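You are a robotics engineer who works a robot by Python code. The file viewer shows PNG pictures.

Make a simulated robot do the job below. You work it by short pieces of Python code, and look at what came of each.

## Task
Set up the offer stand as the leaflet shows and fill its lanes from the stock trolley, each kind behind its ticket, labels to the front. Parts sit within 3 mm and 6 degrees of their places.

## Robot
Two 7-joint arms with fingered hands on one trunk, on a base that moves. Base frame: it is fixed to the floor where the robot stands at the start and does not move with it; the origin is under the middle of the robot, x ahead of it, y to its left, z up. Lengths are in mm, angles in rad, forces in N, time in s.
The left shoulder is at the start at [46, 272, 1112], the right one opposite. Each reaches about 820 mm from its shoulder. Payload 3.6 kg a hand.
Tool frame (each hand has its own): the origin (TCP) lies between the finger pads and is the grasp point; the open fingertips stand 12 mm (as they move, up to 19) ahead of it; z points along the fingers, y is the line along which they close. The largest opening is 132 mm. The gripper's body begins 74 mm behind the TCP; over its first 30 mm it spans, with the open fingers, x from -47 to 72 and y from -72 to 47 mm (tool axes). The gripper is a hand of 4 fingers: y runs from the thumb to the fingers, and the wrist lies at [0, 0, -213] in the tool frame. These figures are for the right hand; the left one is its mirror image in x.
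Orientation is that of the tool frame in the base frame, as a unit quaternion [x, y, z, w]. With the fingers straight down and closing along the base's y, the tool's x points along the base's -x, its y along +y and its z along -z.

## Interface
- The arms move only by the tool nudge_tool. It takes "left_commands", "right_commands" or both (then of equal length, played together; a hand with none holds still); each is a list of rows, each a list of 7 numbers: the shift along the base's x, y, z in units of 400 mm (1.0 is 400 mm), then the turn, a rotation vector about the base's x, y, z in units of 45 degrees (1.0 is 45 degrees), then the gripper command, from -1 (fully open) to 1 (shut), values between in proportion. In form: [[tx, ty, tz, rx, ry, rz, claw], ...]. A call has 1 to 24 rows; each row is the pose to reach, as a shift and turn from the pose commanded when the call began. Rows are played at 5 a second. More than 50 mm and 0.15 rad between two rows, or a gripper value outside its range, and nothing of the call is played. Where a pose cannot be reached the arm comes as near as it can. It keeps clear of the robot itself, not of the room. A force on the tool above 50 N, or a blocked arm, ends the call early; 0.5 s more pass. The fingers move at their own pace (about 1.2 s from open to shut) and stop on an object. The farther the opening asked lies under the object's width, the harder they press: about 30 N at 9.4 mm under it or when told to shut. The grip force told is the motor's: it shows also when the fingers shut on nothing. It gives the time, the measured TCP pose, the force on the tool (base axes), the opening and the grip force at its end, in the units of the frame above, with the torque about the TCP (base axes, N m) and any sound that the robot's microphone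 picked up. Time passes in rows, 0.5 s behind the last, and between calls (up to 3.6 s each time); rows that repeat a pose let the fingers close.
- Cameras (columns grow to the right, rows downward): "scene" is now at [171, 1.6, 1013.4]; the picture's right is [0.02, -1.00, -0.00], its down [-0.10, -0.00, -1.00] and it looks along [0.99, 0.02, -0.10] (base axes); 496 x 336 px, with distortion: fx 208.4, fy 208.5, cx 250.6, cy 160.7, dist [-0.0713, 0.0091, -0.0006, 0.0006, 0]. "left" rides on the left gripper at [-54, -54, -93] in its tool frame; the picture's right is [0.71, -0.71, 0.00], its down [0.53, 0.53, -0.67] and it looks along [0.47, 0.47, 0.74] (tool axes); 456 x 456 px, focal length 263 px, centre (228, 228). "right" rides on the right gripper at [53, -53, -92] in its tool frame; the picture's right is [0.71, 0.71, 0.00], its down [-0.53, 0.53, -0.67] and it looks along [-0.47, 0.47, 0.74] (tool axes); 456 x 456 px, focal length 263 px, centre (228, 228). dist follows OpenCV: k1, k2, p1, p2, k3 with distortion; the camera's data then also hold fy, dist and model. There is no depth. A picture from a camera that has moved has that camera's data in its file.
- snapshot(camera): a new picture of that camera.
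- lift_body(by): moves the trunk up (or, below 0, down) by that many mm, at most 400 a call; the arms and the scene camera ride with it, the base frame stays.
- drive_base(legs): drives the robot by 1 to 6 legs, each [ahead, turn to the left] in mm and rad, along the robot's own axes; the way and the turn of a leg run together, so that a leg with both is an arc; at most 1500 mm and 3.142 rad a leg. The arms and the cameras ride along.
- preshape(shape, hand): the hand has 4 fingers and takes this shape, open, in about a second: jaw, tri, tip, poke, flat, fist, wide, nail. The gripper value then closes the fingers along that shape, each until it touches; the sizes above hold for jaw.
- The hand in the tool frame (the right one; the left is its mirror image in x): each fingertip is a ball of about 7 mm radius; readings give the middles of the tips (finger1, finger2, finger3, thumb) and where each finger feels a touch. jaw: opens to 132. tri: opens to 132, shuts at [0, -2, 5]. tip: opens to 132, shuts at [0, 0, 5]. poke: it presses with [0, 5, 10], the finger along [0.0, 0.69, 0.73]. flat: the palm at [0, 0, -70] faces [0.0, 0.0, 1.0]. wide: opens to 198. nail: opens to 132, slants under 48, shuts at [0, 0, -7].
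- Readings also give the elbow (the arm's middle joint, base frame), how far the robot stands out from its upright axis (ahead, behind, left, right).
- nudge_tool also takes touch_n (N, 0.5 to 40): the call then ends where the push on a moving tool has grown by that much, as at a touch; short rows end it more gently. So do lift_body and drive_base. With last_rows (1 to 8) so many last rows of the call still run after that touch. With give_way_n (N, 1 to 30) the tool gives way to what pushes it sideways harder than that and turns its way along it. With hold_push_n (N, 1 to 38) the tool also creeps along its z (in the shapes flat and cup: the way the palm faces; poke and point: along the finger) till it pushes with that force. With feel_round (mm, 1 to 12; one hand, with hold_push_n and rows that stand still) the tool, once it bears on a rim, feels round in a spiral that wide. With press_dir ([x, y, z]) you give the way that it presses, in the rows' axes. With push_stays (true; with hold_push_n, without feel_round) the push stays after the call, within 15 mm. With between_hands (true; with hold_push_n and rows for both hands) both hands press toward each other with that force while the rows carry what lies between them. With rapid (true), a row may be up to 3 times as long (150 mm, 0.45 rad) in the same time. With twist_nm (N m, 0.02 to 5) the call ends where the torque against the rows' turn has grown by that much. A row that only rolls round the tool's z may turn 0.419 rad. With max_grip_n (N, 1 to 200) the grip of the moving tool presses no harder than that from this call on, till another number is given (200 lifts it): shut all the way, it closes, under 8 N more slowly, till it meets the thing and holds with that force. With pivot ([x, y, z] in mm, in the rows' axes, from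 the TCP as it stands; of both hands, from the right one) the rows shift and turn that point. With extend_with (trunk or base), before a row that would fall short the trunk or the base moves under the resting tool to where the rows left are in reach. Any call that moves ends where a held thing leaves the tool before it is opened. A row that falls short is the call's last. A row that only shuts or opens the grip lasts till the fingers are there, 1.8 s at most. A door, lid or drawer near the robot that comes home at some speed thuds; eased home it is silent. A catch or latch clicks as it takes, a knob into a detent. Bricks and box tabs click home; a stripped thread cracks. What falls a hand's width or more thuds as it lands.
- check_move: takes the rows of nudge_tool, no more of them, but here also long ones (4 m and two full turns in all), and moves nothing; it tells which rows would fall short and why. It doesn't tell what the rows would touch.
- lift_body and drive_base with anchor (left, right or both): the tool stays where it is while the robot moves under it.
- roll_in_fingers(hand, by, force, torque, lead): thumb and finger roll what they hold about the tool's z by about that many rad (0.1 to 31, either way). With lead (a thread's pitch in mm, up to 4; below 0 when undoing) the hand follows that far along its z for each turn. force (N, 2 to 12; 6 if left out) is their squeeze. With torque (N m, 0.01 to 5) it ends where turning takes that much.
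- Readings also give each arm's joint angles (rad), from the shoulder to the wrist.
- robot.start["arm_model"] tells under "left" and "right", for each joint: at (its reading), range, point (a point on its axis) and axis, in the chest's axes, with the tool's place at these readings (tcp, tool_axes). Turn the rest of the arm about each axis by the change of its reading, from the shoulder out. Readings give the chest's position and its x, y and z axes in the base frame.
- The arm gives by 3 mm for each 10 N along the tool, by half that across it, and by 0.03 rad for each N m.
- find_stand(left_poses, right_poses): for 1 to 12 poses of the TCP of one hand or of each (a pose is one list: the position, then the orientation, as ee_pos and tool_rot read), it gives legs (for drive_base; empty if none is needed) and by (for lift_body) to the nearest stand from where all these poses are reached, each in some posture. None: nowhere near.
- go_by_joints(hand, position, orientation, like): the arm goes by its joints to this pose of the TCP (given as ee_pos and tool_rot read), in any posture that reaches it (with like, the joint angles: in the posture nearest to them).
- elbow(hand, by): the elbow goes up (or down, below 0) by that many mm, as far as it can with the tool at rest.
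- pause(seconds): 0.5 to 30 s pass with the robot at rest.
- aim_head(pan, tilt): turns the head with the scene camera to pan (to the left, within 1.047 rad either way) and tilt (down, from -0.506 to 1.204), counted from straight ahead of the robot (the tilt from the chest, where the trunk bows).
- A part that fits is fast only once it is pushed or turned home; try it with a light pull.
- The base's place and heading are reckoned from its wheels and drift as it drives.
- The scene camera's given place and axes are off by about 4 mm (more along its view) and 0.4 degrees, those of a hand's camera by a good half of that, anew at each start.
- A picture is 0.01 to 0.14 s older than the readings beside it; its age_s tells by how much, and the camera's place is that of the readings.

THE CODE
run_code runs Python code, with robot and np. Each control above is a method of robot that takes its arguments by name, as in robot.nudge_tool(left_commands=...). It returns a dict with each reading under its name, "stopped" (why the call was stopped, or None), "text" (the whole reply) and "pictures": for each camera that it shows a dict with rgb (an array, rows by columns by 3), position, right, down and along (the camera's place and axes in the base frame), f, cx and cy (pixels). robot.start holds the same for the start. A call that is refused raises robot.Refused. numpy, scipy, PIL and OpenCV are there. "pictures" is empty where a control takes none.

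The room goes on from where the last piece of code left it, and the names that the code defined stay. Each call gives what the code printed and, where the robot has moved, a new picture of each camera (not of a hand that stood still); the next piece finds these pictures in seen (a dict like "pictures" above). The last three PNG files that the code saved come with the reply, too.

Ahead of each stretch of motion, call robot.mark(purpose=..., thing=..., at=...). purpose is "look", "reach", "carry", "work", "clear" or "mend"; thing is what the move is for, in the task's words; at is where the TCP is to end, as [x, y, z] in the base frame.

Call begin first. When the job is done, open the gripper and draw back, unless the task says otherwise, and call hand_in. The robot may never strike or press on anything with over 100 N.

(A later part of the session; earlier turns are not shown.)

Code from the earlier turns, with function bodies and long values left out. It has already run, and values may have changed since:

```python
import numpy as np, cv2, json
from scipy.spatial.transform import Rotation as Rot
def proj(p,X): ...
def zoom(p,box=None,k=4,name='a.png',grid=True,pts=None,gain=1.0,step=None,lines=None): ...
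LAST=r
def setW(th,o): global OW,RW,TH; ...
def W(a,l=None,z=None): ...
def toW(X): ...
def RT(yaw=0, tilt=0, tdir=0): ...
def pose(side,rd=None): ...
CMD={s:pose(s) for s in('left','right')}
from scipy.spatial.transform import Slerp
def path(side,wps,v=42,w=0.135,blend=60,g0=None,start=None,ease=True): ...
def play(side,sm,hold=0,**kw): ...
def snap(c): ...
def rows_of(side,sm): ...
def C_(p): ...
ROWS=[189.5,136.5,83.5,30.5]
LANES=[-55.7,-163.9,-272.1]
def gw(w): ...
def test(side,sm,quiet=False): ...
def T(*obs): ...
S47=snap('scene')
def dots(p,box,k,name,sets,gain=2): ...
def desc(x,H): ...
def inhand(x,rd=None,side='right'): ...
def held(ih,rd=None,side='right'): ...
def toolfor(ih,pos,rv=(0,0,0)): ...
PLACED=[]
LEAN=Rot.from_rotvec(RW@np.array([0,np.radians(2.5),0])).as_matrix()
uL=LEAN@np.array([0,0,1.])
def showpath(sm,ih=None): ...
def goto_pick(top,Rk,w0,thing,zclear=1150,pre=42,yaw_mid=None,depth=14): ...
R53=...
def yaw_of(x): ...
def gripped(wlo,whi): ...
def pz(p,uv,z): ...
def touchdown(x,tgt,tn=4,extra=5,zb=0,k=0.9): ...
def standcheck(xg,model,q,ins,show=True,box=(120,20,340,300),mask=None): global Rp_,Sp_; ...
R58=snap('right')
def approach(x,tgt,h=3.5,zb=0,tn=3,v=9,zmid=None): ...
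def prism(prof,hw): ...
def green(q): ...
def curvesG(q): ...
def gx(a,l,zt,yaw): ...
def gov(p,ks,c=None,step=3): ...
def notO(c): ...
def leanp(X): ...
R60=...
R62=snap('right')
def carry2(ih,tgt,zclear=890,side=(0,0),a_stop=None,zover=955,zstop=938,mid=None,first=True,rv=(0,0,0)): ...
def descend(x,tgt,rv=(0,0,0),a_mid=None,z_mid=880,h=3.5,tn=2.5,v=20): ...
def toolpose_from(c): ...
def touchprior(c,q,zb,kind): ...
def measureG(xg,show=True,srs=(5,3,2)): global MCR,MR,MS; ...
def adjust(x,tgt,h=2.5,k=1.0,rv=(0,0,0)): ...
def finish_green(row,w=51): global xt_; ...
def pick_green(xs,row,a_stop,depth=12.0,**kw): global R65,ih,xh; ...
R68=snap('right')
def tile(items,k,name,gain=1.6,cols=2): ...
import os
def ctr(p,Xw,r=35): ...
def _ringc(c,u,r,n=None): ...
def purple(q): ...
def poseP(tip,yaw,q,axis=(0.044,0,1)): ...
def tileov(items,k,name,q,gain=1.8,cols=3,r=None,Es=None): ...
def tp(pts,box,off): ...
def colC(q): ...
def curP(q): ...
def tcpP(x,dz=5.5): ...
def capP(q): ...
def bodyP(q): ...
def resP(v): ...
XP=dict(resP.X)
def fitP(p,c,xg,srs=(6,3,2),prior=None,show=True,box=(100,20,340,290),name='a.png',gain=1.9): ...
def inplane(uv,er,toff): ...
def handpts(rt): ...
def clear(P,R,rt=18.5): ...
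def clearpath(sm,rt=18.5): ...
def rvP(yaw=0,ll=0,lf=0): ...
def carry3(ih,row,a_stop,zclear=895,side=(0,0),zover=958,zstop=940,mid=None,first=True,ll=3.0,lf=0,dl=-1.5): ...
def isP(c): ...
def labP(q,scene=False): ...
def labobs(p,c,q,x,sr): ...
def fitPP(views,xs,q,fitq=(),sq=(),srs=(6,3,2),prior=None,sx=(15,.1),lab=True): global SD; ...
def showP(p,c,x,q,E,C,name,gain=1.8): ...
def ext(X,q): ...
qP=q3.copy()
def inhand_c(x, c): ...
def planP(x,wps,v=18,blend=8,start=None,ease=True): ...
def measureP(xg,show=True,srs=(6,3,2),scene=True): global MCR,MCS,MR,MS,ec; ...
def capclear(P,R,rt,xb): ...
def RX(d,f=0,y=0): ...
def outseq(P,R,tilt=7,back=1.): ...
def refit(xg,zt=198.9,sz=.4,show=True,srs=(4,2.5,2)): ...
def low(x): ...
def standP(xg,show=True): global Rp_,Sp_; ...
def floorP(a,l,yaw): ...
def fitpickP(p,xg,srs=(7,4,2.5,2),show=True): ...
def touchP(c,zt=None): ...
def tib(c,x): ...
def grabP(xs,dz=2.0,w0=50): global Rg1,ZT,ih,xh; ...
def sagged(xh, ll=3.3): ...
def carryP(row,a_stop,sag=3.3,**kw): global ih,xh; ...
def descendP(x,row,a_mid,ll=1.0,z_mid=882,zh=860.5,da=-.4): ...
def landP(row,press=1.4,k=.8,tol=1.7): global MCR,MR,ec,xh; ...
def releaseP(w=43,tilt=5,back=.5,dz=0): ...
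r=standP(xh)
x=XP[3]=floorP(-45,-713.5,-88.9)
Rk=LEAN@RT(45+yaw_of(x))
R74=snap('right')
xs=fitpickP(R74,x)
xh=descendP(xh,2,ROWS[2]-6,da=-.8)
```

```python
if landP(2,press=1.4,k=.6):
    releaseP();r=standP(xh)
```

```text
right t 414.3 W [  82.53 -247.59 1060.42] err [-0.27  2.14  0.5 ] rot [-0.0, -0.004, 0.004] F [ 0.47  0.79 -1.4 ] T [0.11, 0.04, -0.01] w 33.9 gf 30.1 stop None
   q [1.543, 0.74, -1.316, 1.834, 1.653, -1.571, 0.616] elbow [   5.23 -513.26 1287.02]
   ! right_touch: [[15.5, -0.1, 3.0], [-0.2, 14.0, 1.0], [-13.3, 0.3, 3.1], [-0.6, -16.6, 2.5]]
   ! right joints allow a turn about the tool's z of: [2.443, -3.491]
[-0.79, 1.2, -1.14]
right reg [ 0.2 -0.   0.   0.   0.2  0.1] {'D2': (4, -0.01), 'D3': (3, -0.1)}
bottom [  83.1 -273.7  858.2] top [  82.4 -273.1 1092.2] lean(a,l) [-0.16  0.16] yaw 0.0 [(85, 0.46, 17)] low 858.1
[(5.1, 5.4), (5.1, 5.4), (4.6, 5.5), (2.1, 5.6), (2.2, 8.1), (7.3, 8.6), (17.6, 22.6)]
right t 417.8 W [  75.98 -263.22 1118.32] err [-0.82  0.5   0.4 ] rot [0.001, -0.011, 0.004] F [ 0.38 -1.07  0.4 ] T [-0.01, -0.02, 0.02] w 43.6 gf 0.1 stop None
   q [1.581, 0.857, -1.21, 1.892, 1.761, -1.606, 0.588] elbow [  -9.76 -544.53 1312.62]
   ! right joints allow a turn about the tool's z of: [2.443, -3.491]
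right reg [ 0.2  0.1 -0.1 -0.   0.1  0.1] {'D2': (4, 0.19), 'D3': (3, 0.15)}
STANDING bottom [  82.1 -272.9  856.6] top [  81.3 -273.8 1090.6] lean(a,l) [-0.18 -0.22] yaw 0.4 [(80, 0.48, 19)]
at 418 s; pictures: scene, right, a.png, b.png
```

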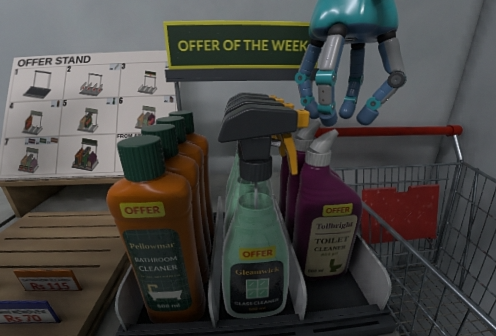

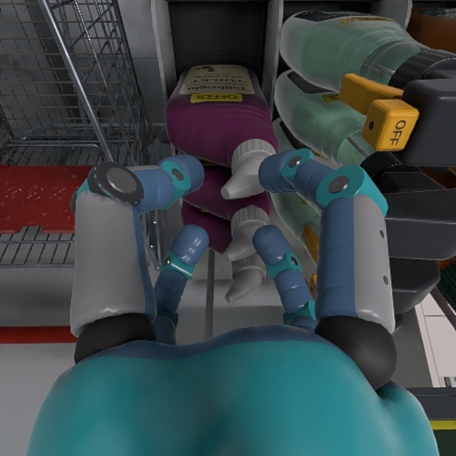

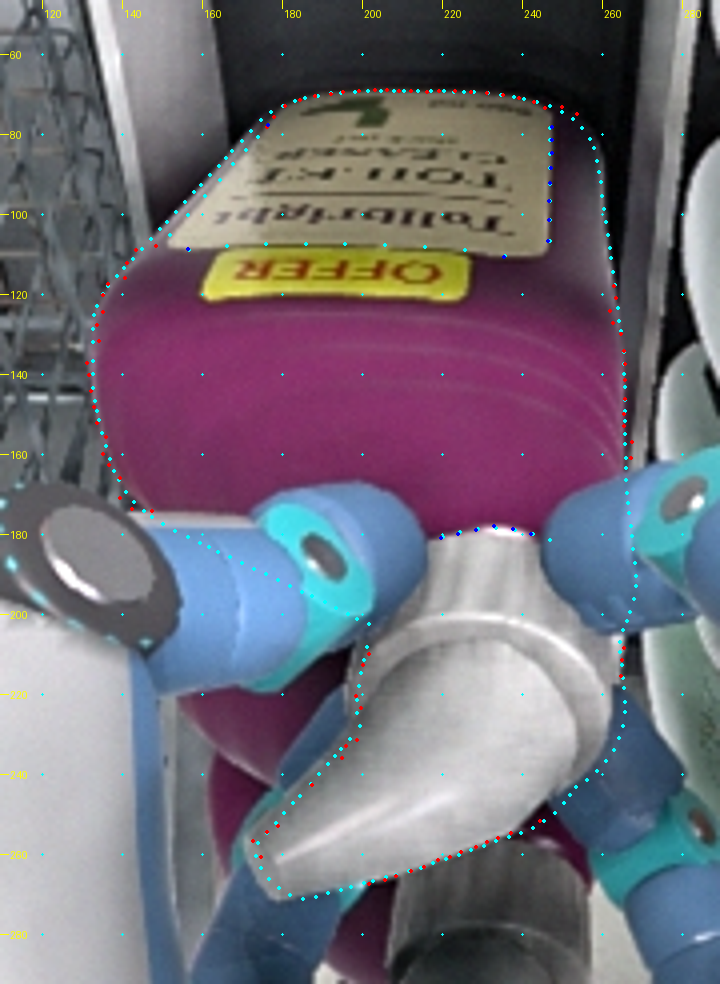

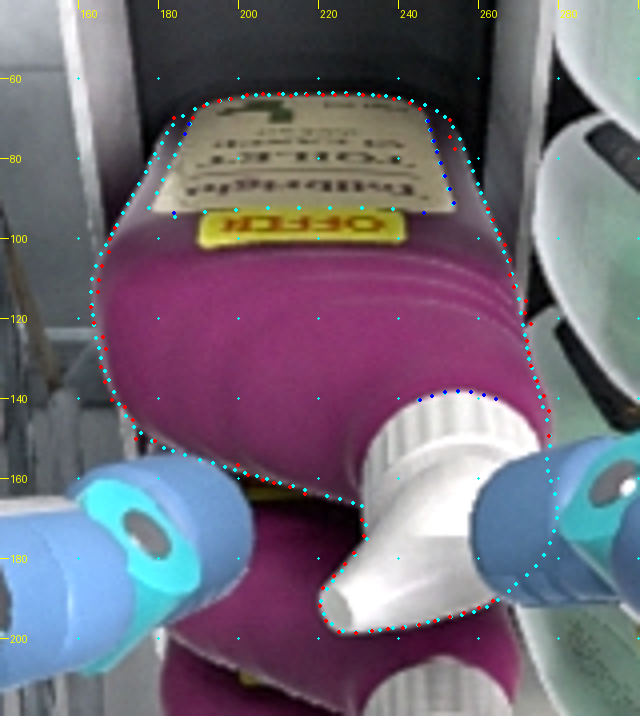

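```python
PLACED.append((purple(qP),r))
tile([(R60,(300,180,456,340)),(R62,(300,180,456,340)),(S47,(310,100,430,220)),(R53,(300,200,456,360)),(R58,(0,60,156,330)),(R68,(0,0,180,300))],4,'a.png',gain=2,cols=3);os.remove('t.png')
```

```text
at 418 s; pictures: none, as the robot has not moved
```

View /workdir/runs/start0/a.png

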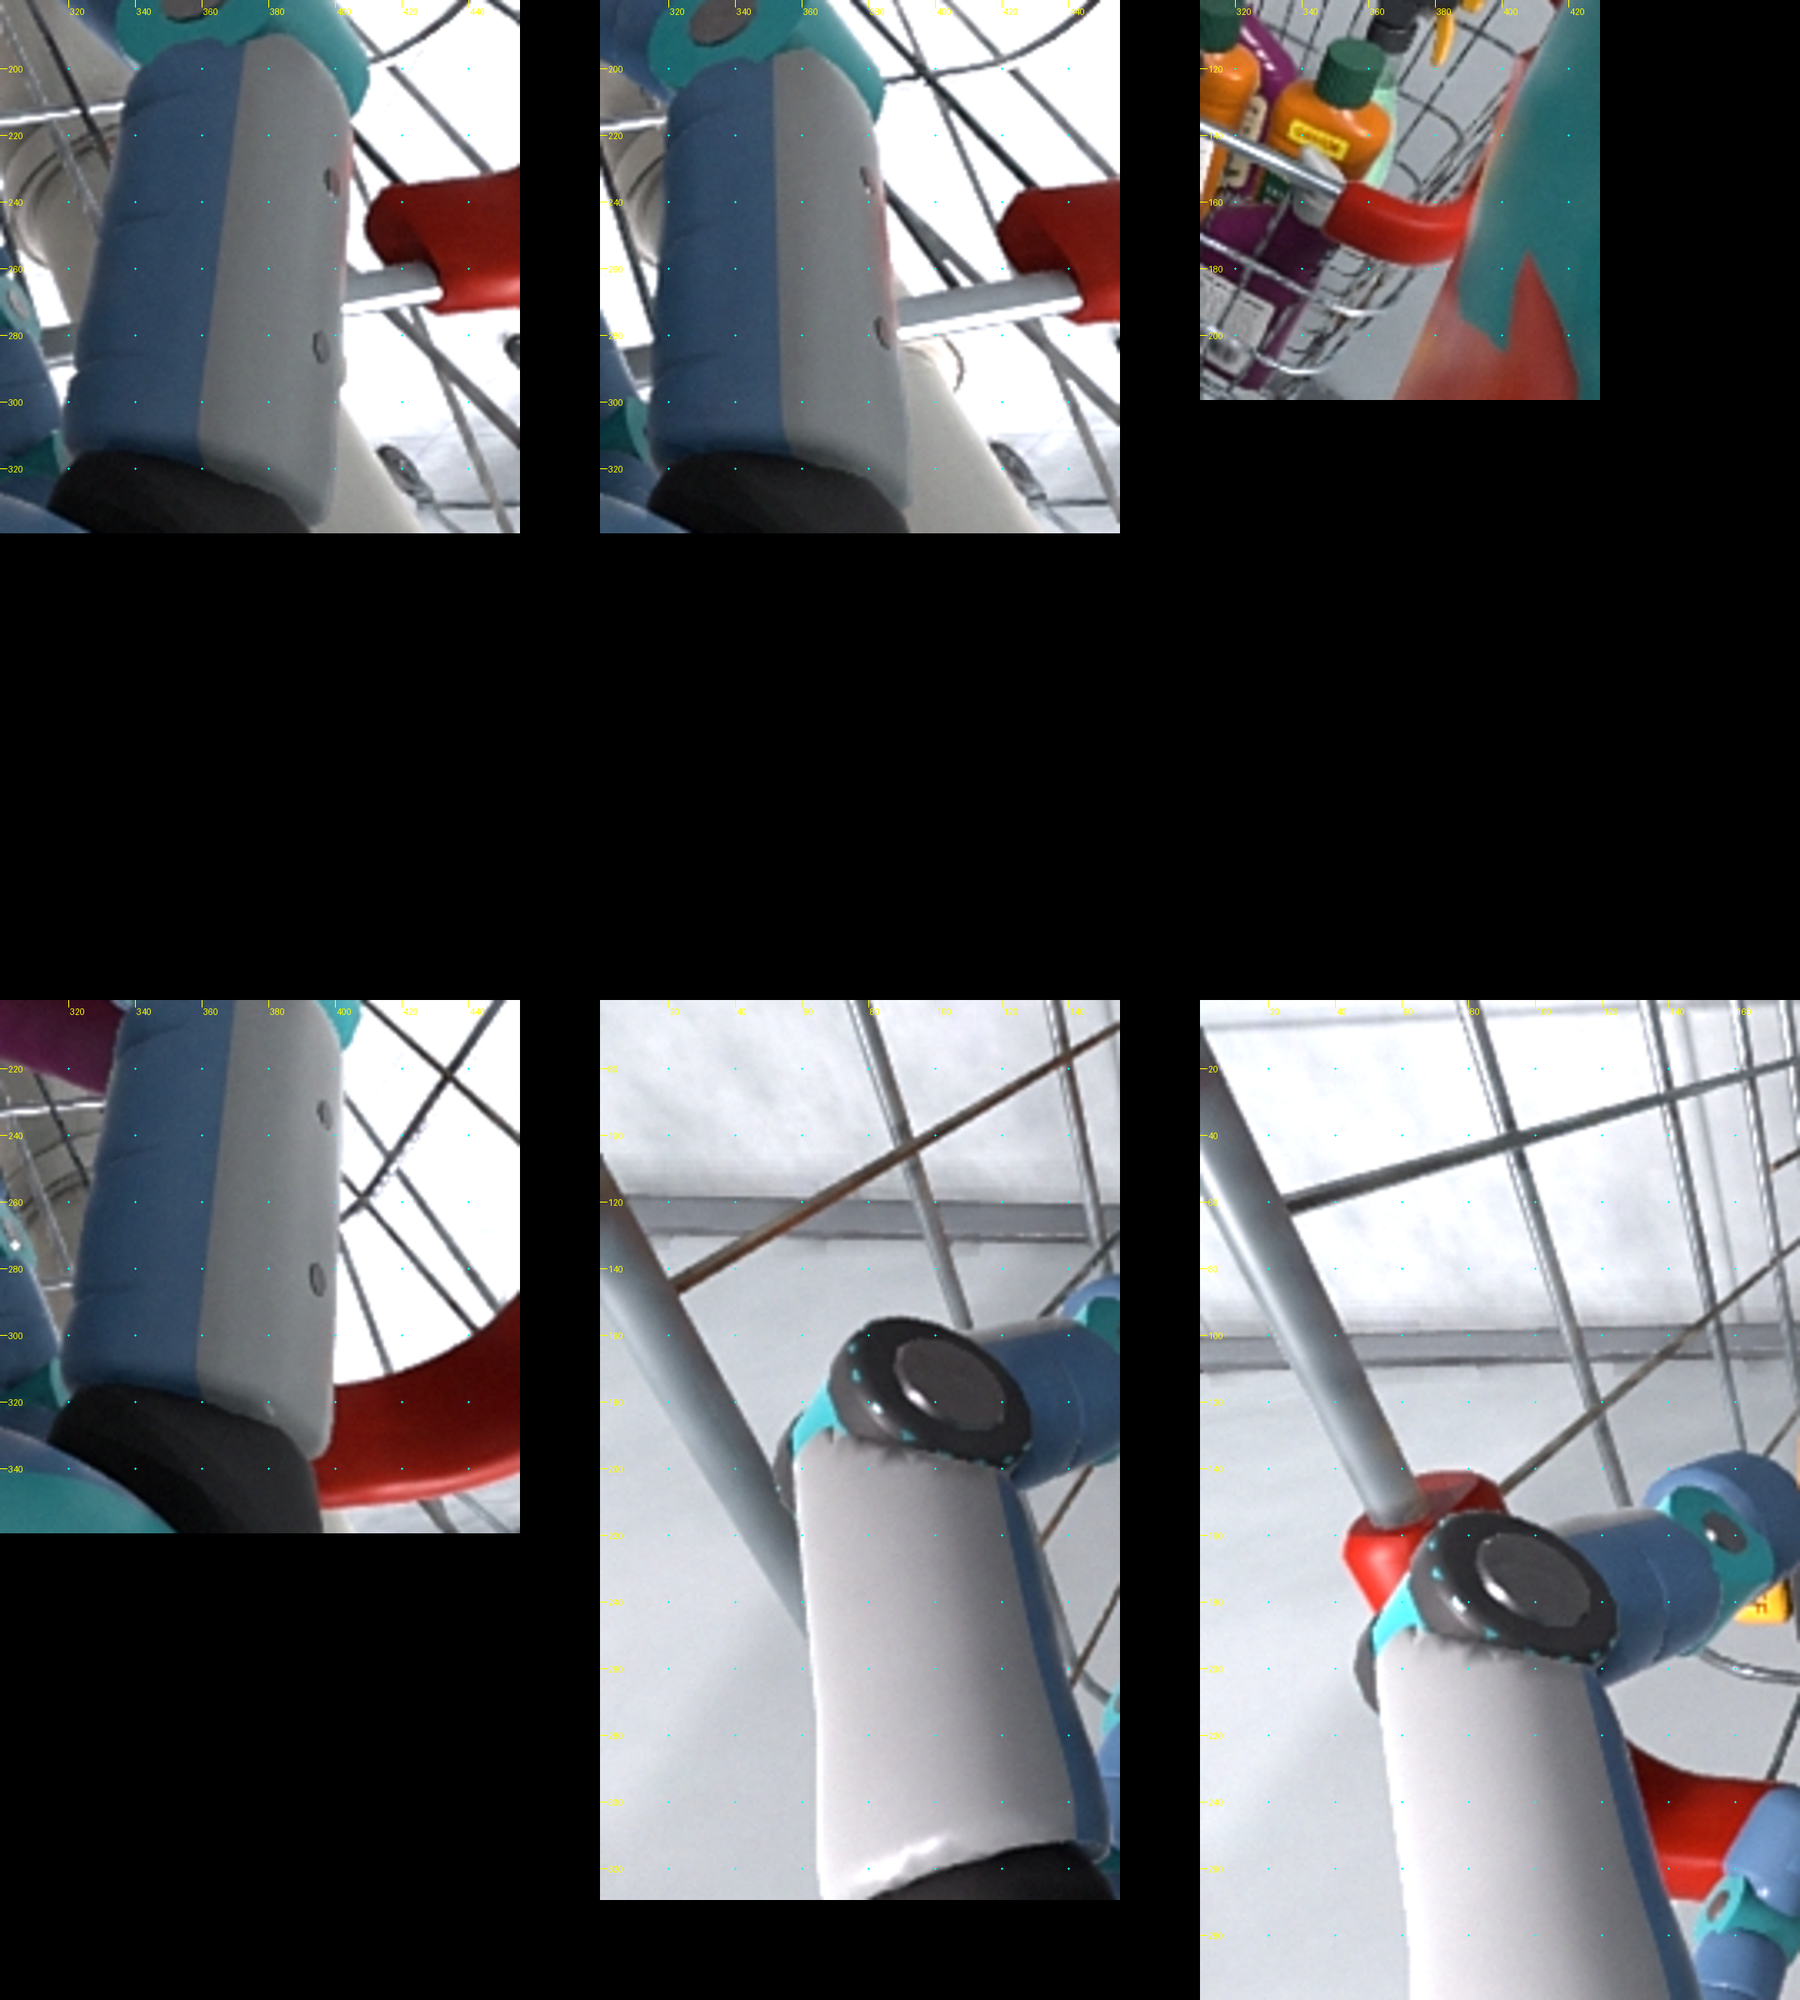

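```python
b=T((C_(R60),(430,264.5)),(S47,(352.5,157)));print('rim into bumper',b)
z=b[0][2]
print('front rim R68',[pz(C_(R68),uv,z-2) for uv in((9,33),(58,152))],'R58',[pz(C_(R58),uv,z-2) for uv in((10,145),(50,225))])
print('left rim R60',pz(C_(R60),(403,268),z),'bumper inner R53',[pz(C_(R53),uv,z-15) for uv in((400,315),(430,308),(455,289))],'top',[pz(C_(R53),uv,z+4) for uv in((400,345),(430,341),(455,335))])
print('R68 bumper',[pz(C_(R68),uv,z-2) for uv in((44,165),(66,153))], [pz(C_(R68),uv,z-22) for uv in((90,147),(75,142))])
x=XP[4];print(toW(tcpP(x,2)))
top=tcpP(x,2.5);Rk=LEAN@RT(45+yaw_of(x));P0,R0=CMD['right'];p0=toW(P0);sl=Slerp([0,1],Rot.from_matrix([R0,Rk]));w0=50
Ppre=top+42*uL
wps=[(W(p0[0]-5,p0[1]-55,1128),sl(.08).as_matrix(),gw(w0)),(W(0,-470,1060),sl(.65).as_matrix(),gw(w0)),(Ppre+85*uL+RW@[25,-12,0],Rk,gw(w0)),(Ppre,Rk,gw(w0))]
sm=path('right',wps,v=[40,44,44,30],blend=[30,90,50]);showpath(sm);t=test('right',sm+[(top,Rk,gw(w0))])
```

```text
rim into bumper (array([-177.97, -460.8 ,  876.97]), [[3.7, 0.0], [-1.4, 0.2]])
front rim R68 [array([-223.39, -636.79,  874.97]), array([-227.89, -688.78,  874.97])] R58 [array([-226.01, -589.79,  874.97]), array([-229.42, -635.45,  874.97])]
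left rim R60 [-156.9  -457.99  876.97] bumper inner R53 [array([-178.37, -490.4 ,  861.97]), array([-199.84, -500.06,  861.97]), array([-205.8 , -526.75,  861.97])] top [array([-174.86, -475.2 ,  880.97]), array([-198.08, -480.54,  880.97]), array([-214.12, -489.77,  880.97])]
R68 bumper [array([-239.87, -696.43,  874.97]), array([-223.67, -689.43,  874.97])] [array([-221.55, -695.28,  854.97]), array([-229.64, -691.94,  854.97])]
[-165.92 -522.02  803.13]
[(75, -283, 1121), (69, -319, 1124), (61, -342, 1118), (50, -364, 1108), (40, -386, 1098), (29, -407, 1088), (18, -427, 1077), (5, -445, 1065), (-10, -462, 1050), (-36, -485, 1025), (-65, -501, 998), (-93, -514, 971), (-121, -526, 941), (-139, -530, 913), (-150, -528, 886), (-159, -524, 859), (-164, -522, 846)]
18 rows: every row is in reach
at 418 s; pictures: scene
```

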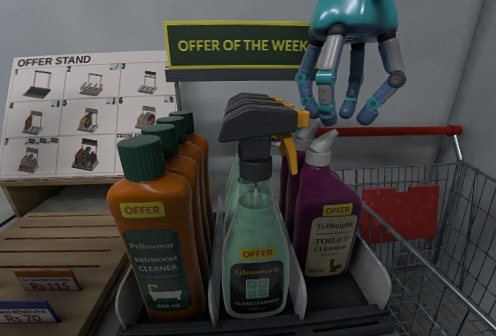

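```python
w0=44;Ppre=top+88*uL+RW@[12,-9,0]
wps=[(W(p0[0]-5,p0[1]-55,1128),sl(.08).as_matrix(),gw(w0)),(W(0,-470,1060),sl(.62).as_matrix(),gw(w0)),(Ppre+55*uL+RW@[25,-10,0],Rk,gw(w0)),(Ppre,Rk,gw(w0))]
sm=path('right',wps,v=[40,44,44,30],blend=[30,90,40]);showpath(sm);t=test('right',sm)
if t.startswith('every'):
    robot.mark(purpose="reach",thing="purple bottle",at=top.tolist())
    play('right',sm,hold=1)
    R75=snap('right');xs=fitpickP(R75,x);zoom(R75,(100,100,456,400),4,'b.png',gain=1.6)
```

```text
[(75, -282, 1121), (69, -319, 1124), (61, -342, 1117), (50, -365, 1107), (39, -388, 1097), (28, -410, 1086), (16, -431, 1075), (2, -450, 1062), (-15, -469, 1047), (-38, -490, 1025), (-63, -506, 1002), (-89, -522, 978), (-114, -534, 953), (-131, -537, 929), (-144, -533, 904), (-150, -531, 892)]
16 rows: every row is in reach
right t 422.5 W [-150.92 -531.15  890.42] err [-0.86 -0.12 -1.13] rot [0.007, -0.003, 0.003] F [-0.06  0.13  0.9 ] T [-0.01, 0.01, 0.03] w 43.6 gf 0.0 stop None
   q [-0.162, 1.642, -0.532, 2.498, 1.065, -1.126, -1.375] elbow [-299.71 -728.04 1247.12]
   ! right joints allow a turn about the tool's z of: [4.887, -1.571]
bottom [-149.6 -522.3  598.4] top [-138.  -522.1  832.1] lean(a,l) [2.83 0.05] yaw 90.9 [(81, 0.53, 13)] collar [-166.06 -522.58  800.76]
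at 423 s; pictures: scene, right, a.png, b.png
```

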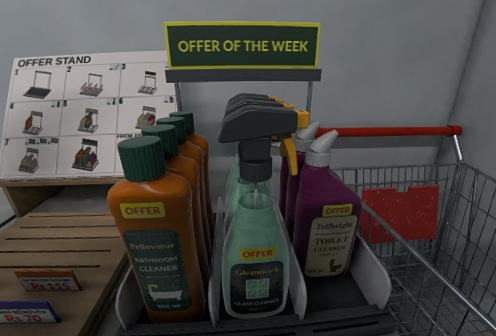

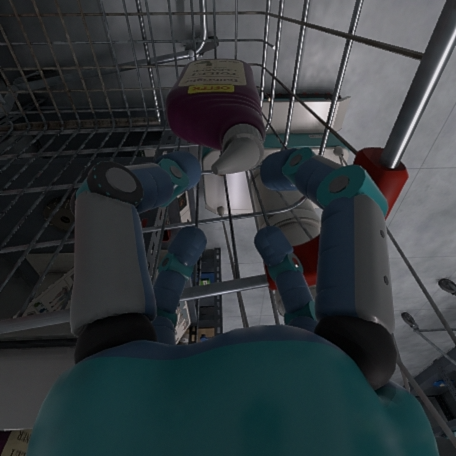

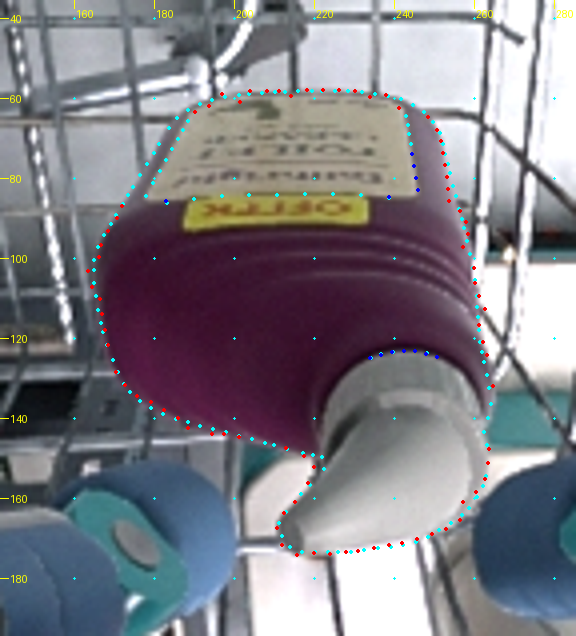

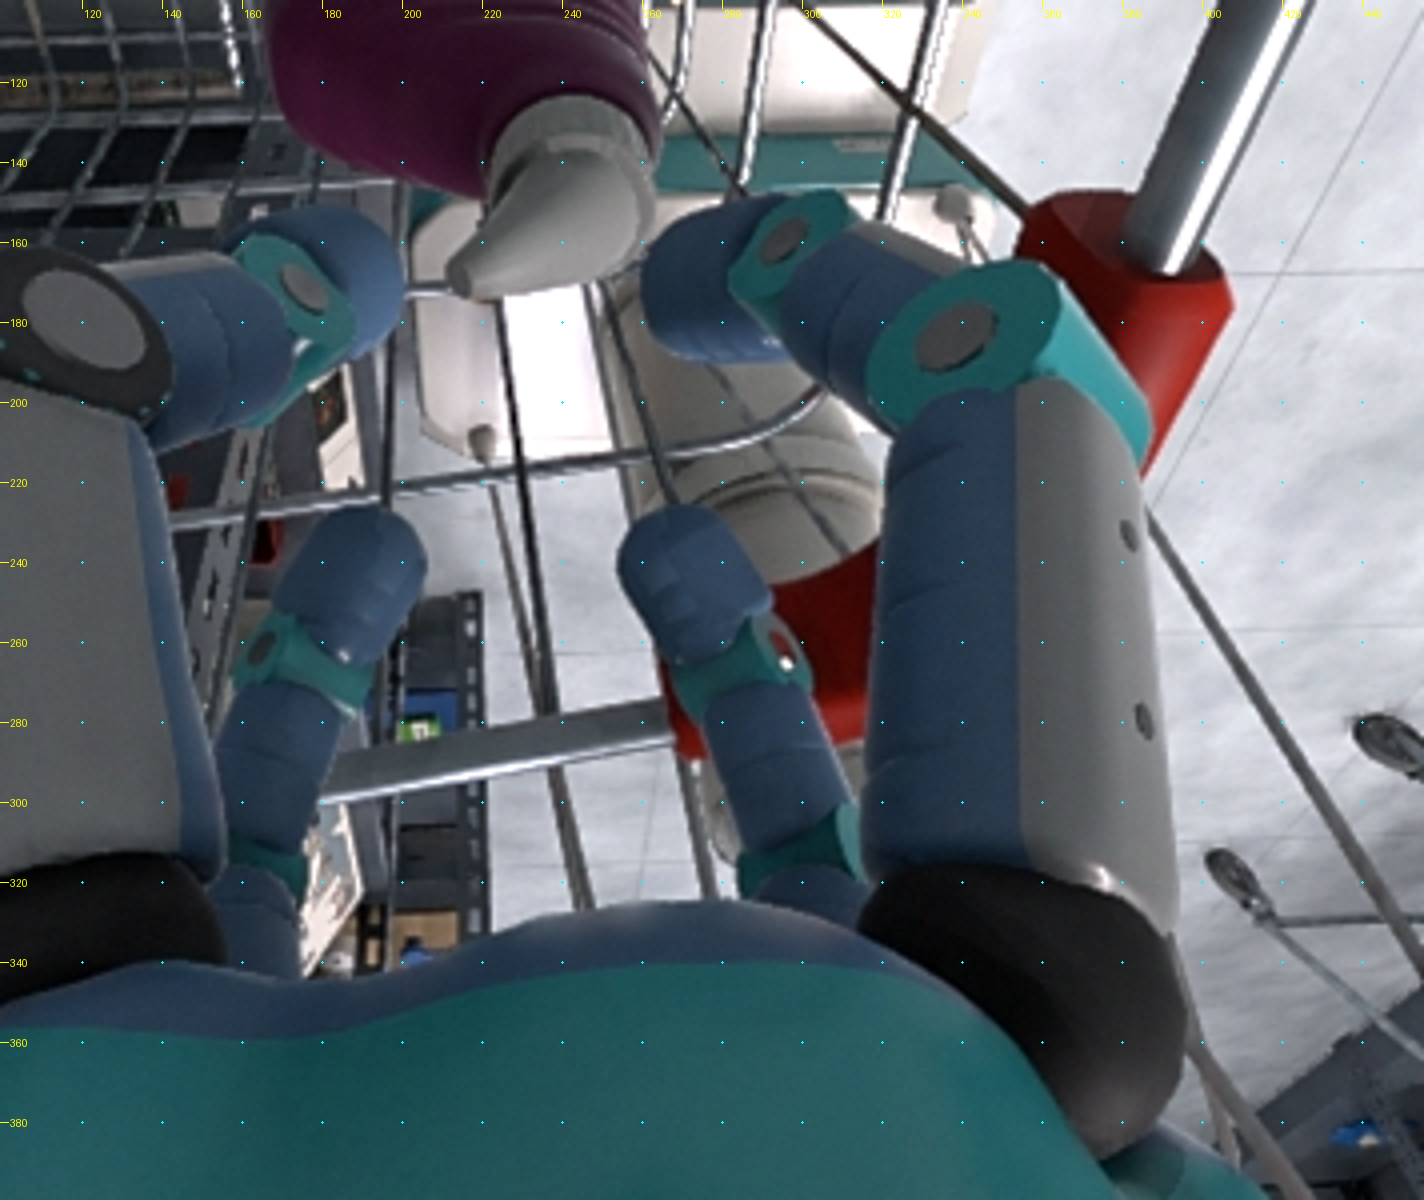

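```python
c=C_(R75);b=T((C_(R60),(430,264.5)),(c,(266,279.5)),(S47,(352.5,157)));print(b);z=b[0][2]
print('front rim',pz(c,(390,163),z),pz(c,(414,100),z),'left',pz(c,(185,294),z))
print('bumper inner bottom',[pz(c,uv,z-24) for uv in((353,162),(318,236),(295,245))],'outer top',pz(c,(408,175),z))
ctr_=np.array([-184,-501.]);rim=[[a,-459+(a+165)*.13] for a in np.arange(0,-176,-4)]
arc=[[-178,-461]]+[list(ctr_+40*np.array([np.cos(t),np.sin(t)])) for t in np.radians(np.arange(90,181,6))]+[[-224,l] for l in np.arange(-505,-530,-4)]
OBS=np.array([[*p,877,4.5] for p in rim]+[[*p,zz,9.5] for p in arc for zz in(856,863,870,877)]+[[-224.5,l,877,4.5] for l in np.arange(-530,-680,-4)])
def rimclear(P,R,rt):
    S=handpts(rt);X=(P+S[:,:3]@R.T-W(0,0,0))@RW;d=np.linalg.norm(X[:,None]-OBS[None,:,:3],axis=2)-S[:,3,None]-OBS[None,:,3];return round(float(d.min()),1)
dots(R75,(100,100,456,400),3,'b.png',[(proj(c,W(0,0,0)+OBS[:,:3]@RW.T),'yellow')],gain=1.6)
Pg=tcpP(xs,2.0);Rk=LEAN@RT(45+yaw_of(xs))
def tiltR(t): return RW@Rot.from_rotvec(np.radians(t)*np.array([.707,.707,0])).as_matrix()@RW.T@Rk
for h,off,tl in((60,8,3),(45,7,5),(35,5,6),(25,4,6),(15,3,6),(8,1,5),(0,0,3),(0,0,0)):
    P=Pg+h*uL+RW@np.array([off*.85,-off*.53,0]);print(h,off,tl,rimclear(P,tiltR(tl),29),capclear(P,tiltR(tl),29,xs),rimclear(P,Rk,29),rimclear(P,Rk,19))
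```

```text
(array([-178.  , -461.06,  876.7 ]), [[3.7, -0.5], [-0.1, 0.6], [-1.4, 0.3]])
front rim [-228.57 -548.72  876.7 ] [-226.76 -576.51  876.7 ] left [-120.91 -447.99  876.7 ]
bumper inner bottom [array([-224.35, -536.54,  852.7 ]), array([-217.45, -478.39,  852.7 ]), array([-202.27, -469.85,  852.7 ])] outer top [-240.35 -541.93  876.7 ]
60 8 3 18.0 22.8 16.2 22.4
45 7 5 14.4 11.4 9.9 15.8
35 5 6 10.9 8.0 6.9 13.0
25 4 6 9.5 7.5 5.4 11.6
15 3 6 8.4 7.5 4.2 10.3
8 1 5 5.7 6.1 3.7 9.5
0 0 3 6.9 6.5 6.0 8.0
0 0 0 6.0 6.7 6.0 8.0
at 423 s; pictures: b.png
```

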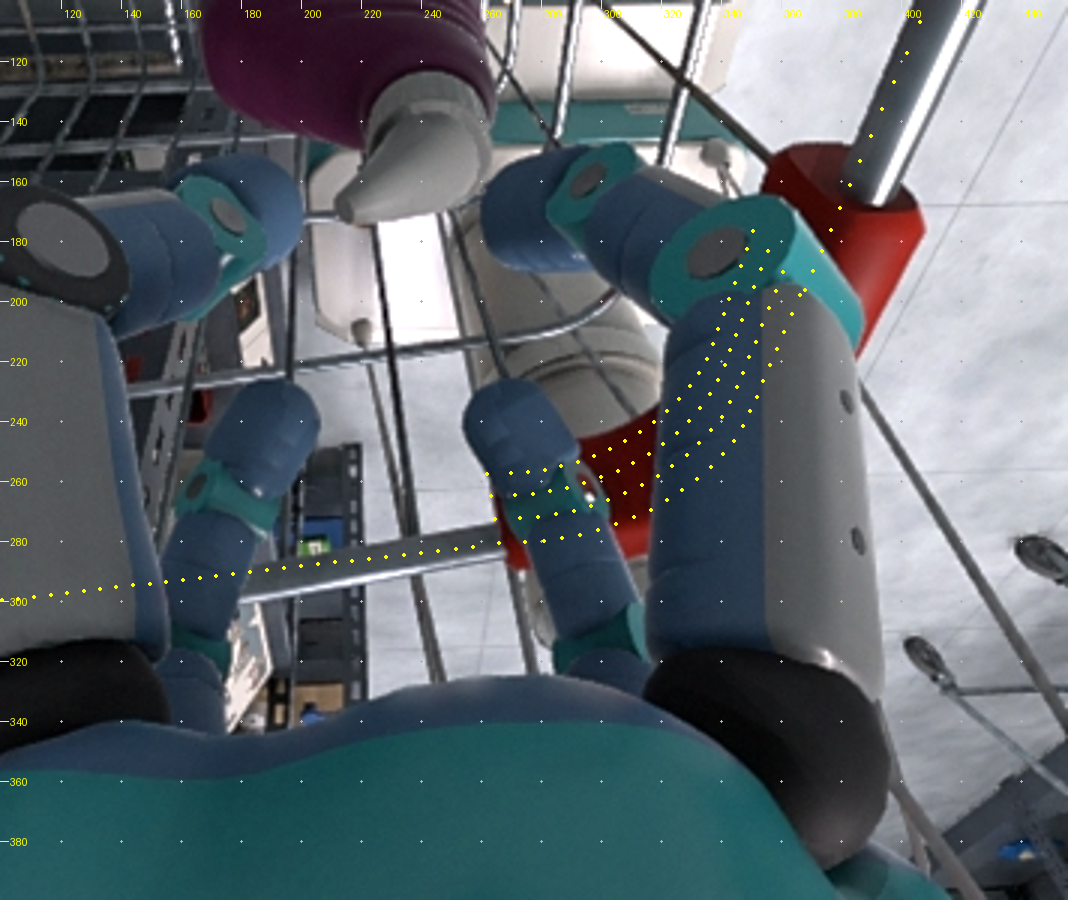

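```python
def pp(h,off): return Pg+h*uL+RW@np.array([off*.85,-off*.53,0])
g=gw(44);err=pose('right')[0]-CMD['right'][0];err[2]=0
s1=path('right',[(pp(38,6.5)-.5*err,tiltR(3.5),g)],v=22)
s2=path('right',[(pp(15,3.5)-.5*err,tiltR(3.5),g),(pp(0,0)-.5*err,tiltR(.5),g)],v=5,blend=6,start=s1[-1][:2],ease=False)
print([(rimclear(P,R,29),capclear(P,R,29,xs)) for P,R,_ in s1+s2]);t=test('right',s1+s2)
if t.startswith('every'):
    play('right',s1) and play('right',s2,hold=1,touch_n=3.5)
    R76=snap('right');xs=fitpickP(R76,xs,srs=(5,3,2));print(toW(tcpP(xs,2)),toW(pose('right')[0]))
```

```text
[(25.7, 41.7), (20.3, 25.7), (13.9, 12.2), (11.0, 8.4), (10.1, 7.8), (9.3, 7.7), (8.7, 7.9), (7.9, 7.8), (6.7, 5.7), (5.5, 4.6), (5.7, 5.5), (6.3, 6.4)]
12 rows: every row is in reach
right t 423.8 W [-159.25 -525.75  840.22] err [-0.89  0.21 -0.51] rot [0.008, -0.0, 0.003] F [-0.28  0.09 -0.7 ] T [0.04, 0.01, -0.02] w 43.6 gf 0.0 stop None
   q [-0.141, 1.475, -0.644, 2.367, 1.0, -1.141, -1.487] elbow [-308.28 -724.04 1191.02]
   ! right joints allow a turn about the tool's z of: [5.236, -1.571]
right t 425.8 W [-166.37 -522.76  801.22] err [-0.83 -0.24 -1.54] rot [0.01, 0.003, 0.005] F [-1.17  0.28  0.4 ] T [-0.0, -0.01, 0.0] w 43.6 gf 0.1 stop None
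   q [-0.162, 1.358, -0.719, 2.309, 0.81, -1.152, -1.457] elbow [-318.89 -717.57 1157.92]
   ! right joints allow a turn about the tool's z of: [5.585, -1.745]
bottom [-148.6 -521.4  599.6] top [-137.  -522.4  833.4] lean(a,l) [ 2.84 -0.25] yaw 92.0 [(102, 0.79, 15)] collar [-165.02 -523.22  802.02]
[-164.94 -523.22  804.02] [-166.37 -522.76  801.22]
at 426 s; pictures: scene, right, a.png
```

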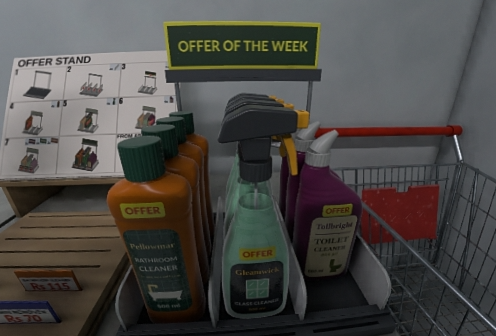

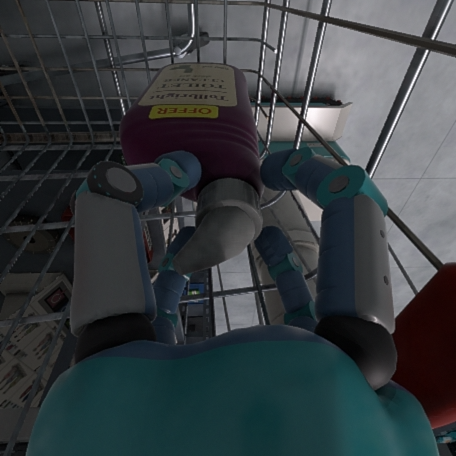

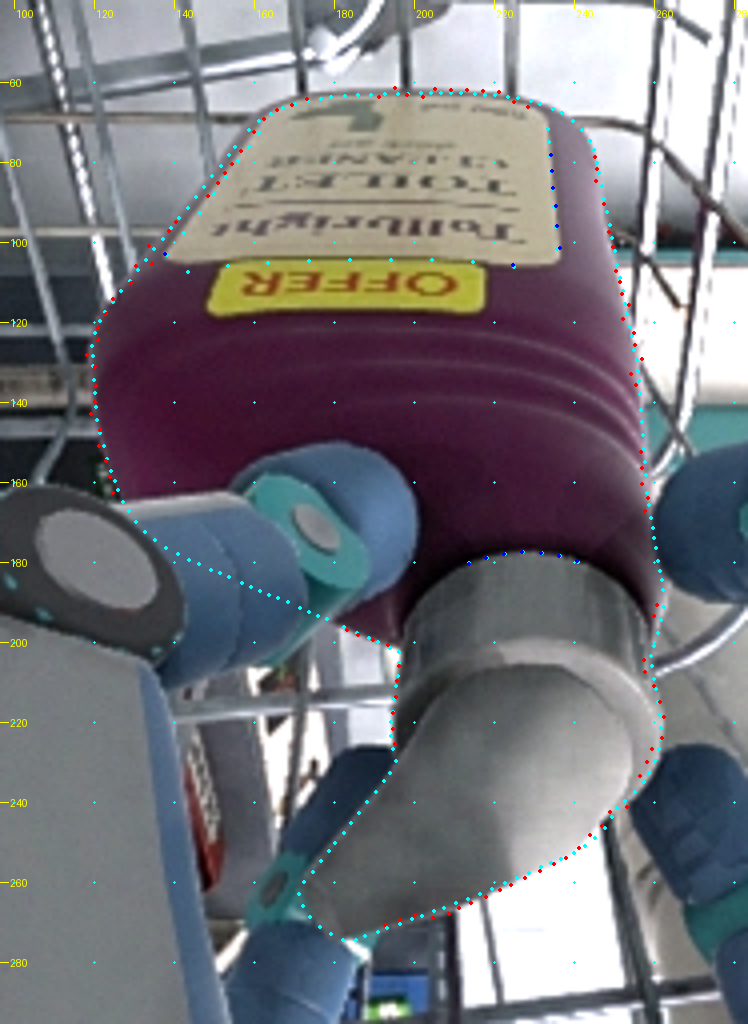

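```python
Pc=CMD['right'][0]+RW@[1.2,-.3,2.2];Rk2=CMD['right'][1]
play('right',[(Pc,Rk2,gw(42)),(Pc,Rk2,gw(36)),(Pc,Rk2,gw(24))]+[(Pc,Rk2,1.)]*4);print(LAST['right_fingertips'])
Rg1=snap('right');c=C_(Rg1);ok=gripped(29,39);print(ok)
xx,_,Es,Cs,rs=fitPP([(Rg1,c,0)],[xs],qP,srs=(8,4,2.5,2),prior=touchP(c) if ok else None);xh=xx[0];print(desc(xh,qP[0]),rs,tib(c,xh));showP(Rg1,c,xh,qP,Es[0],Cs[0],'b.png',gain=2.2)
ZT=tib(c,xh)[2];ih=inhand(sagged(xh,3.0))
P0,R0=CMD['right'];D=lambda a,l,h:P0+h*uL+RW@np.array([a,l,0.]);yaw0=yaw_of(xh);lT=LANES[2]-1
wps=[(D(2,0,6),R0,1.),(D(16,-5,22),R0,1.),(D(45,-16,90),R0,1.),(D(75,-18,300),R0,1.),(*toolfor(ih,(-30,-450,950),rvP(yaw0*.5,4)),1.),(*toolfor(ih,(10,lT-35,954),rvP(yaw0*.05,2.8)),1.),(*toolfor(ih,(18,lT,940),rvP(0,2.3)),1.)]
sm=path('right',wps,v=[6,14,26,36,32,32,18],w=.12,blend=[3,8,30,30,50,18]);showpath(sm,ih);t=test('right',sm);clearpath(sm);print([rimclear(P,R,19) for P,R,_ in sm[:9]])
```

```text
right t 427.5 W [-165.8  -521.68  802.02] err [-1.46  1.14 -2.94] rot [0.01, 0.003, 0.005] F [-0.79  0.16  0.6 ] T [-0.03, -0.0, -0.01] w 34.2 gf 21.1 stop None
   q [-0.159, 1.361, -0.716, 2.313, 0.817, -1.155, -1.457] elbow [-320.66 -714.98 1157.72]
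   ! right_touch: [[15.8, 0.8, 2.9], [-0.4, 12.3, 1.6], [-13.8, 0.0, 1.7], [0.9, -17.2, 2.9]]
   ! right joints allow a turn about the tool's z of: [5.76, -1.745]
[[19.2, -0.1, 3.2], [-0.2, 17.3, 1.8], [-17.8, -0.4, 1.8], [0.2, -19.6, 3.0]]
True
bottom [-149.9 -522.   599.5] top [-137.3 -521.9  833.2] lean(a,l) [3.1  0.03] yaw 91.6 [(88, 0.7, 16)] [ -0.85  26.47 200.34]
[(-157, -525, 605), (-152, -527, 612), (-144, -530, 622), (-133, -533, 642), (-122, -537, 664), (-113, -540, 688), (-104, -542, 719), (-98, -542, 754), (-91, -542, 788), (-85, -543, 823), (-79, -543, 857), (-71, -540, 891), (-65, -531, 906), (-59, -519, 914), (-53, -505, 921), (-47, -491, 928), (-41, -478, 935), (-36, -464, 941), (-30, -449, 945), (-23, -428, 949), (-17, -405, 951), (-10, -382, 952), (-4, -359, 953), (3, -336, 953), (9, -313, 953), (13, -296, 949), (16, -281, 943), (18, -273, 940)]
28 rows: every row is in reach
clear {'grn': (27.3, 'noz3', 27), 'hdr': (172.4, 'sign', 27)}
[11.6, 13.7, 17.6, 22.4, 36.1, 50.3, 69.9, 94.1, 121.8]
at 428 s; pictures: scene, right, b.png
```

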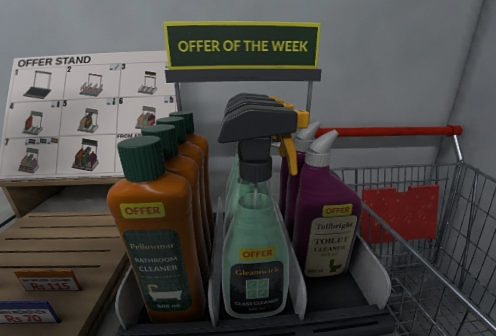

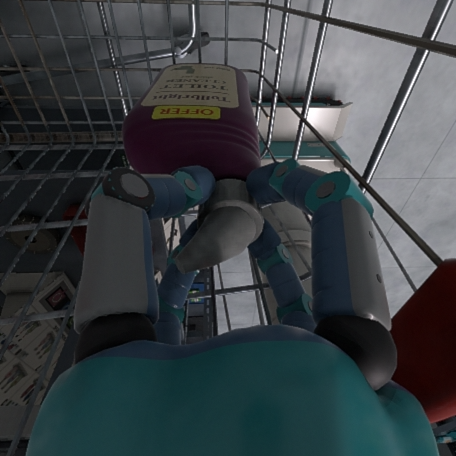

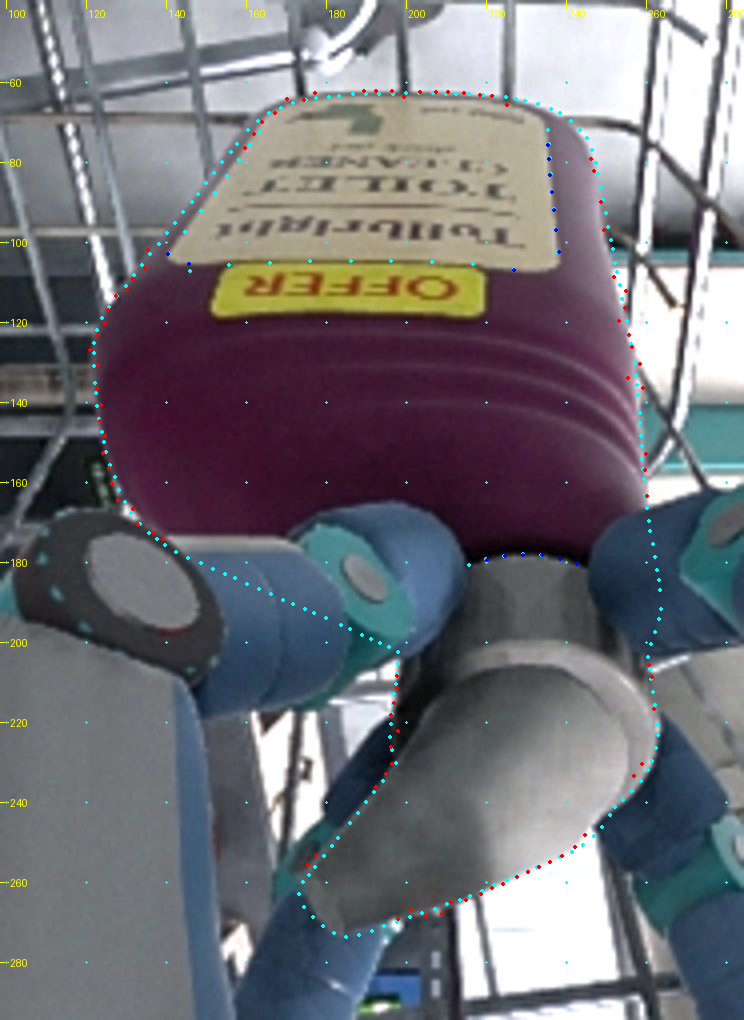

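```python
robot.mark(purpose="carry",thing="purple bottle",at=W(ROWS[3],LANES[2]+24,1059).tolist())
play('right',sm,hold=1);xh=measureP(held(ih),srs=(12,7,4,2.5,2))
```

```text
right t 434.3 W [  -5.17 -334.2  1152.62] err [-24.15 -79.79  10.37] rot [0.014, -0.008, 0.288] F [ 0.35  1.04 -5.2 ] T [0.1, 0.04, 0.02] w 33.9 gf 30.0 stop None
   q [-1.157, 2.557, 1.566, 2.119, 2.023, -1.396, 0.194] elbow [-125.78 -600.58 1401.92]
   ! right_touch: [[16.4, -1.6, 2.9], [0.4, 12.9, 1.8], [-13.7, -0.6, 1.6], [0.1, -17.0, 3.0]]
   ! right hand out of reach, approached as far as the arm can: row 9 (row 9: joint 1, 2 at its end (1 is at the shoulder); short by 15.0 mm and 0.07 rad)
   ! right joints allow a turn about the tool's z of: [2.793, -3.142]
FELL SHORT
right reg [-0.3 -0.7 -0.2  0.8 -0.3 -0.1] {'D2': (3, -0.2), 'Fin': (9, 0.09)}
bottom [   1.6 -346.4  949.8] top [  -1.3 -363.4 1183.2] lean(a,l) [-0.69 -4.17] yaw 13.6 [(100, 0.57, 21)] [0.1 0.1 0.2 0.1 0.1 0.4]
touch in bottle [ -0.97  26.19 200.75] tool [  -6.59 -334.83 1154.1 ] clear {'grn': (98.3, 'noz3'), 'hdr': (193.9, 'bar')}
at 434 s; pictures: scene, right, a.png
```

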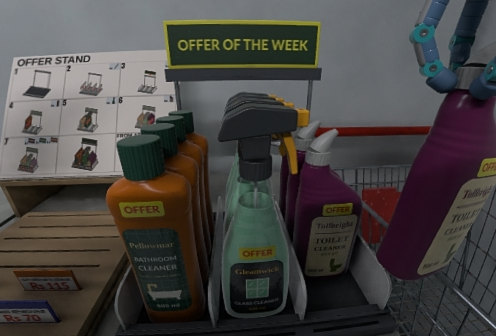

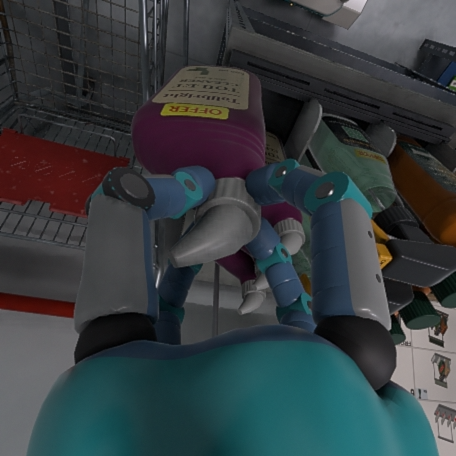

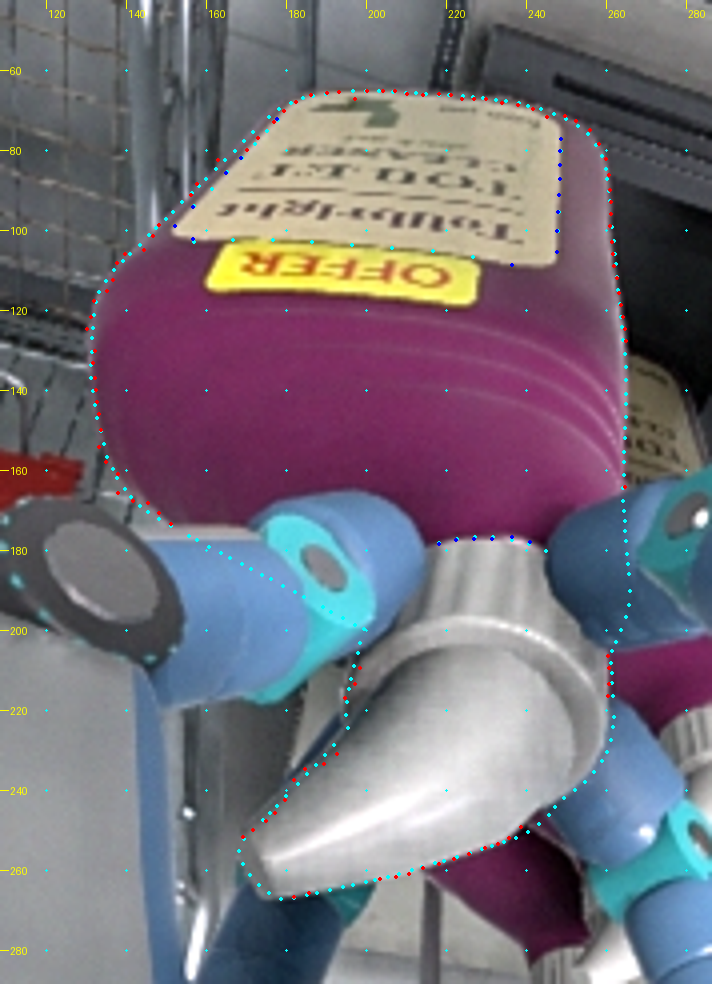

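```python
am=robot.start['arm_model']['right'];print([(j['range']) for j in am['joints']] if 'joints' in am else am.keys())
ih=inhand(xh);lT=LANES[2]
tg=[toolfor(ih,(18,lT-1,940),rvP(0,2.3)),toolfor(ih,(30,lT,880),rvP(0,1.5)),toolfor(ih,(30.5,lT,856),rvP(0,1))]
for P,R in tg:
    print(toW(P),robot.check_move(right_commands=rows_of('right',[(P,R,1.)]))['text'][:900],'\n')
print({k:v for k,v in LAST.items() if 'chest' in k or 'base' in k or 'trunk' in k or 'lift' in k or 'body' in k})
```

```text
dict_keys(['at', 'range', 'point', 'axis', 'slides', 'tcp', 'tool_axes'])
[  20.18 -254.06 1142.41] right hand would fall short: row 1 (row 1: joint 1, 2 at its end (1 is at the shoulder); short by 84.0 mm and 0.244 rad; another posture of the arm reaches the last pose; with extend_with the robot looks for a place from which the rows are in reach)
right fingertips at the last pose, as now bent (base frame): [[831.0, -531.0, 1138.0], [854.0, -524.0, 1139.0], [864.0, -546.0, 1140.0], [840.0, -557.0, 1139.0]] 

[  32.18 -250.24 1082.13] right hand would fall short: row 1 (row 1: joint 1, 2 at its end (1 is at the shoulder); short by 115.0 mm and 0.227 rad; another posture of the arm reaches the last pose; with extend_with the robot looks for a place from which the rows are in reach)
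right fingertips at the last pose, as now bent (base frame): [[841.0, -524.0, 1078.0], [865.0, -517.0, 1079.0], [874.0, -539.0, 1080.0], [850.0, -550.0, 1079.0]] 

[  32.68 -248.47 1057.93] right hand would fall short: row 1 (row 1: joint 1, 2 at its end (1 is at the shoulder); short by 133.0 mm and 0.244 rad; another posture of the arm reaches the last pose; with extend_with the robot looks for a place from which the rows are in reach)
right fingertips at the last pose, as now bent (base frame): [[841.0, -522.0, 1054.0], [865.0, -515.0, 1055.0], [874.0, -537.0, 1056.0], [850.0, -548.0, 1055.0]] 

{'trunk travel left (down, up)': [-514.0, 162.0], 'chest position': [478.7, -534.3, 1236.0], 'chest axes': [[0.9499, 0.3123, -0.009], [-0.3123, 0.95, 0.0002], [0.0086, 0.0026, 1.0]]}
at 434 s; pictures: scene
```

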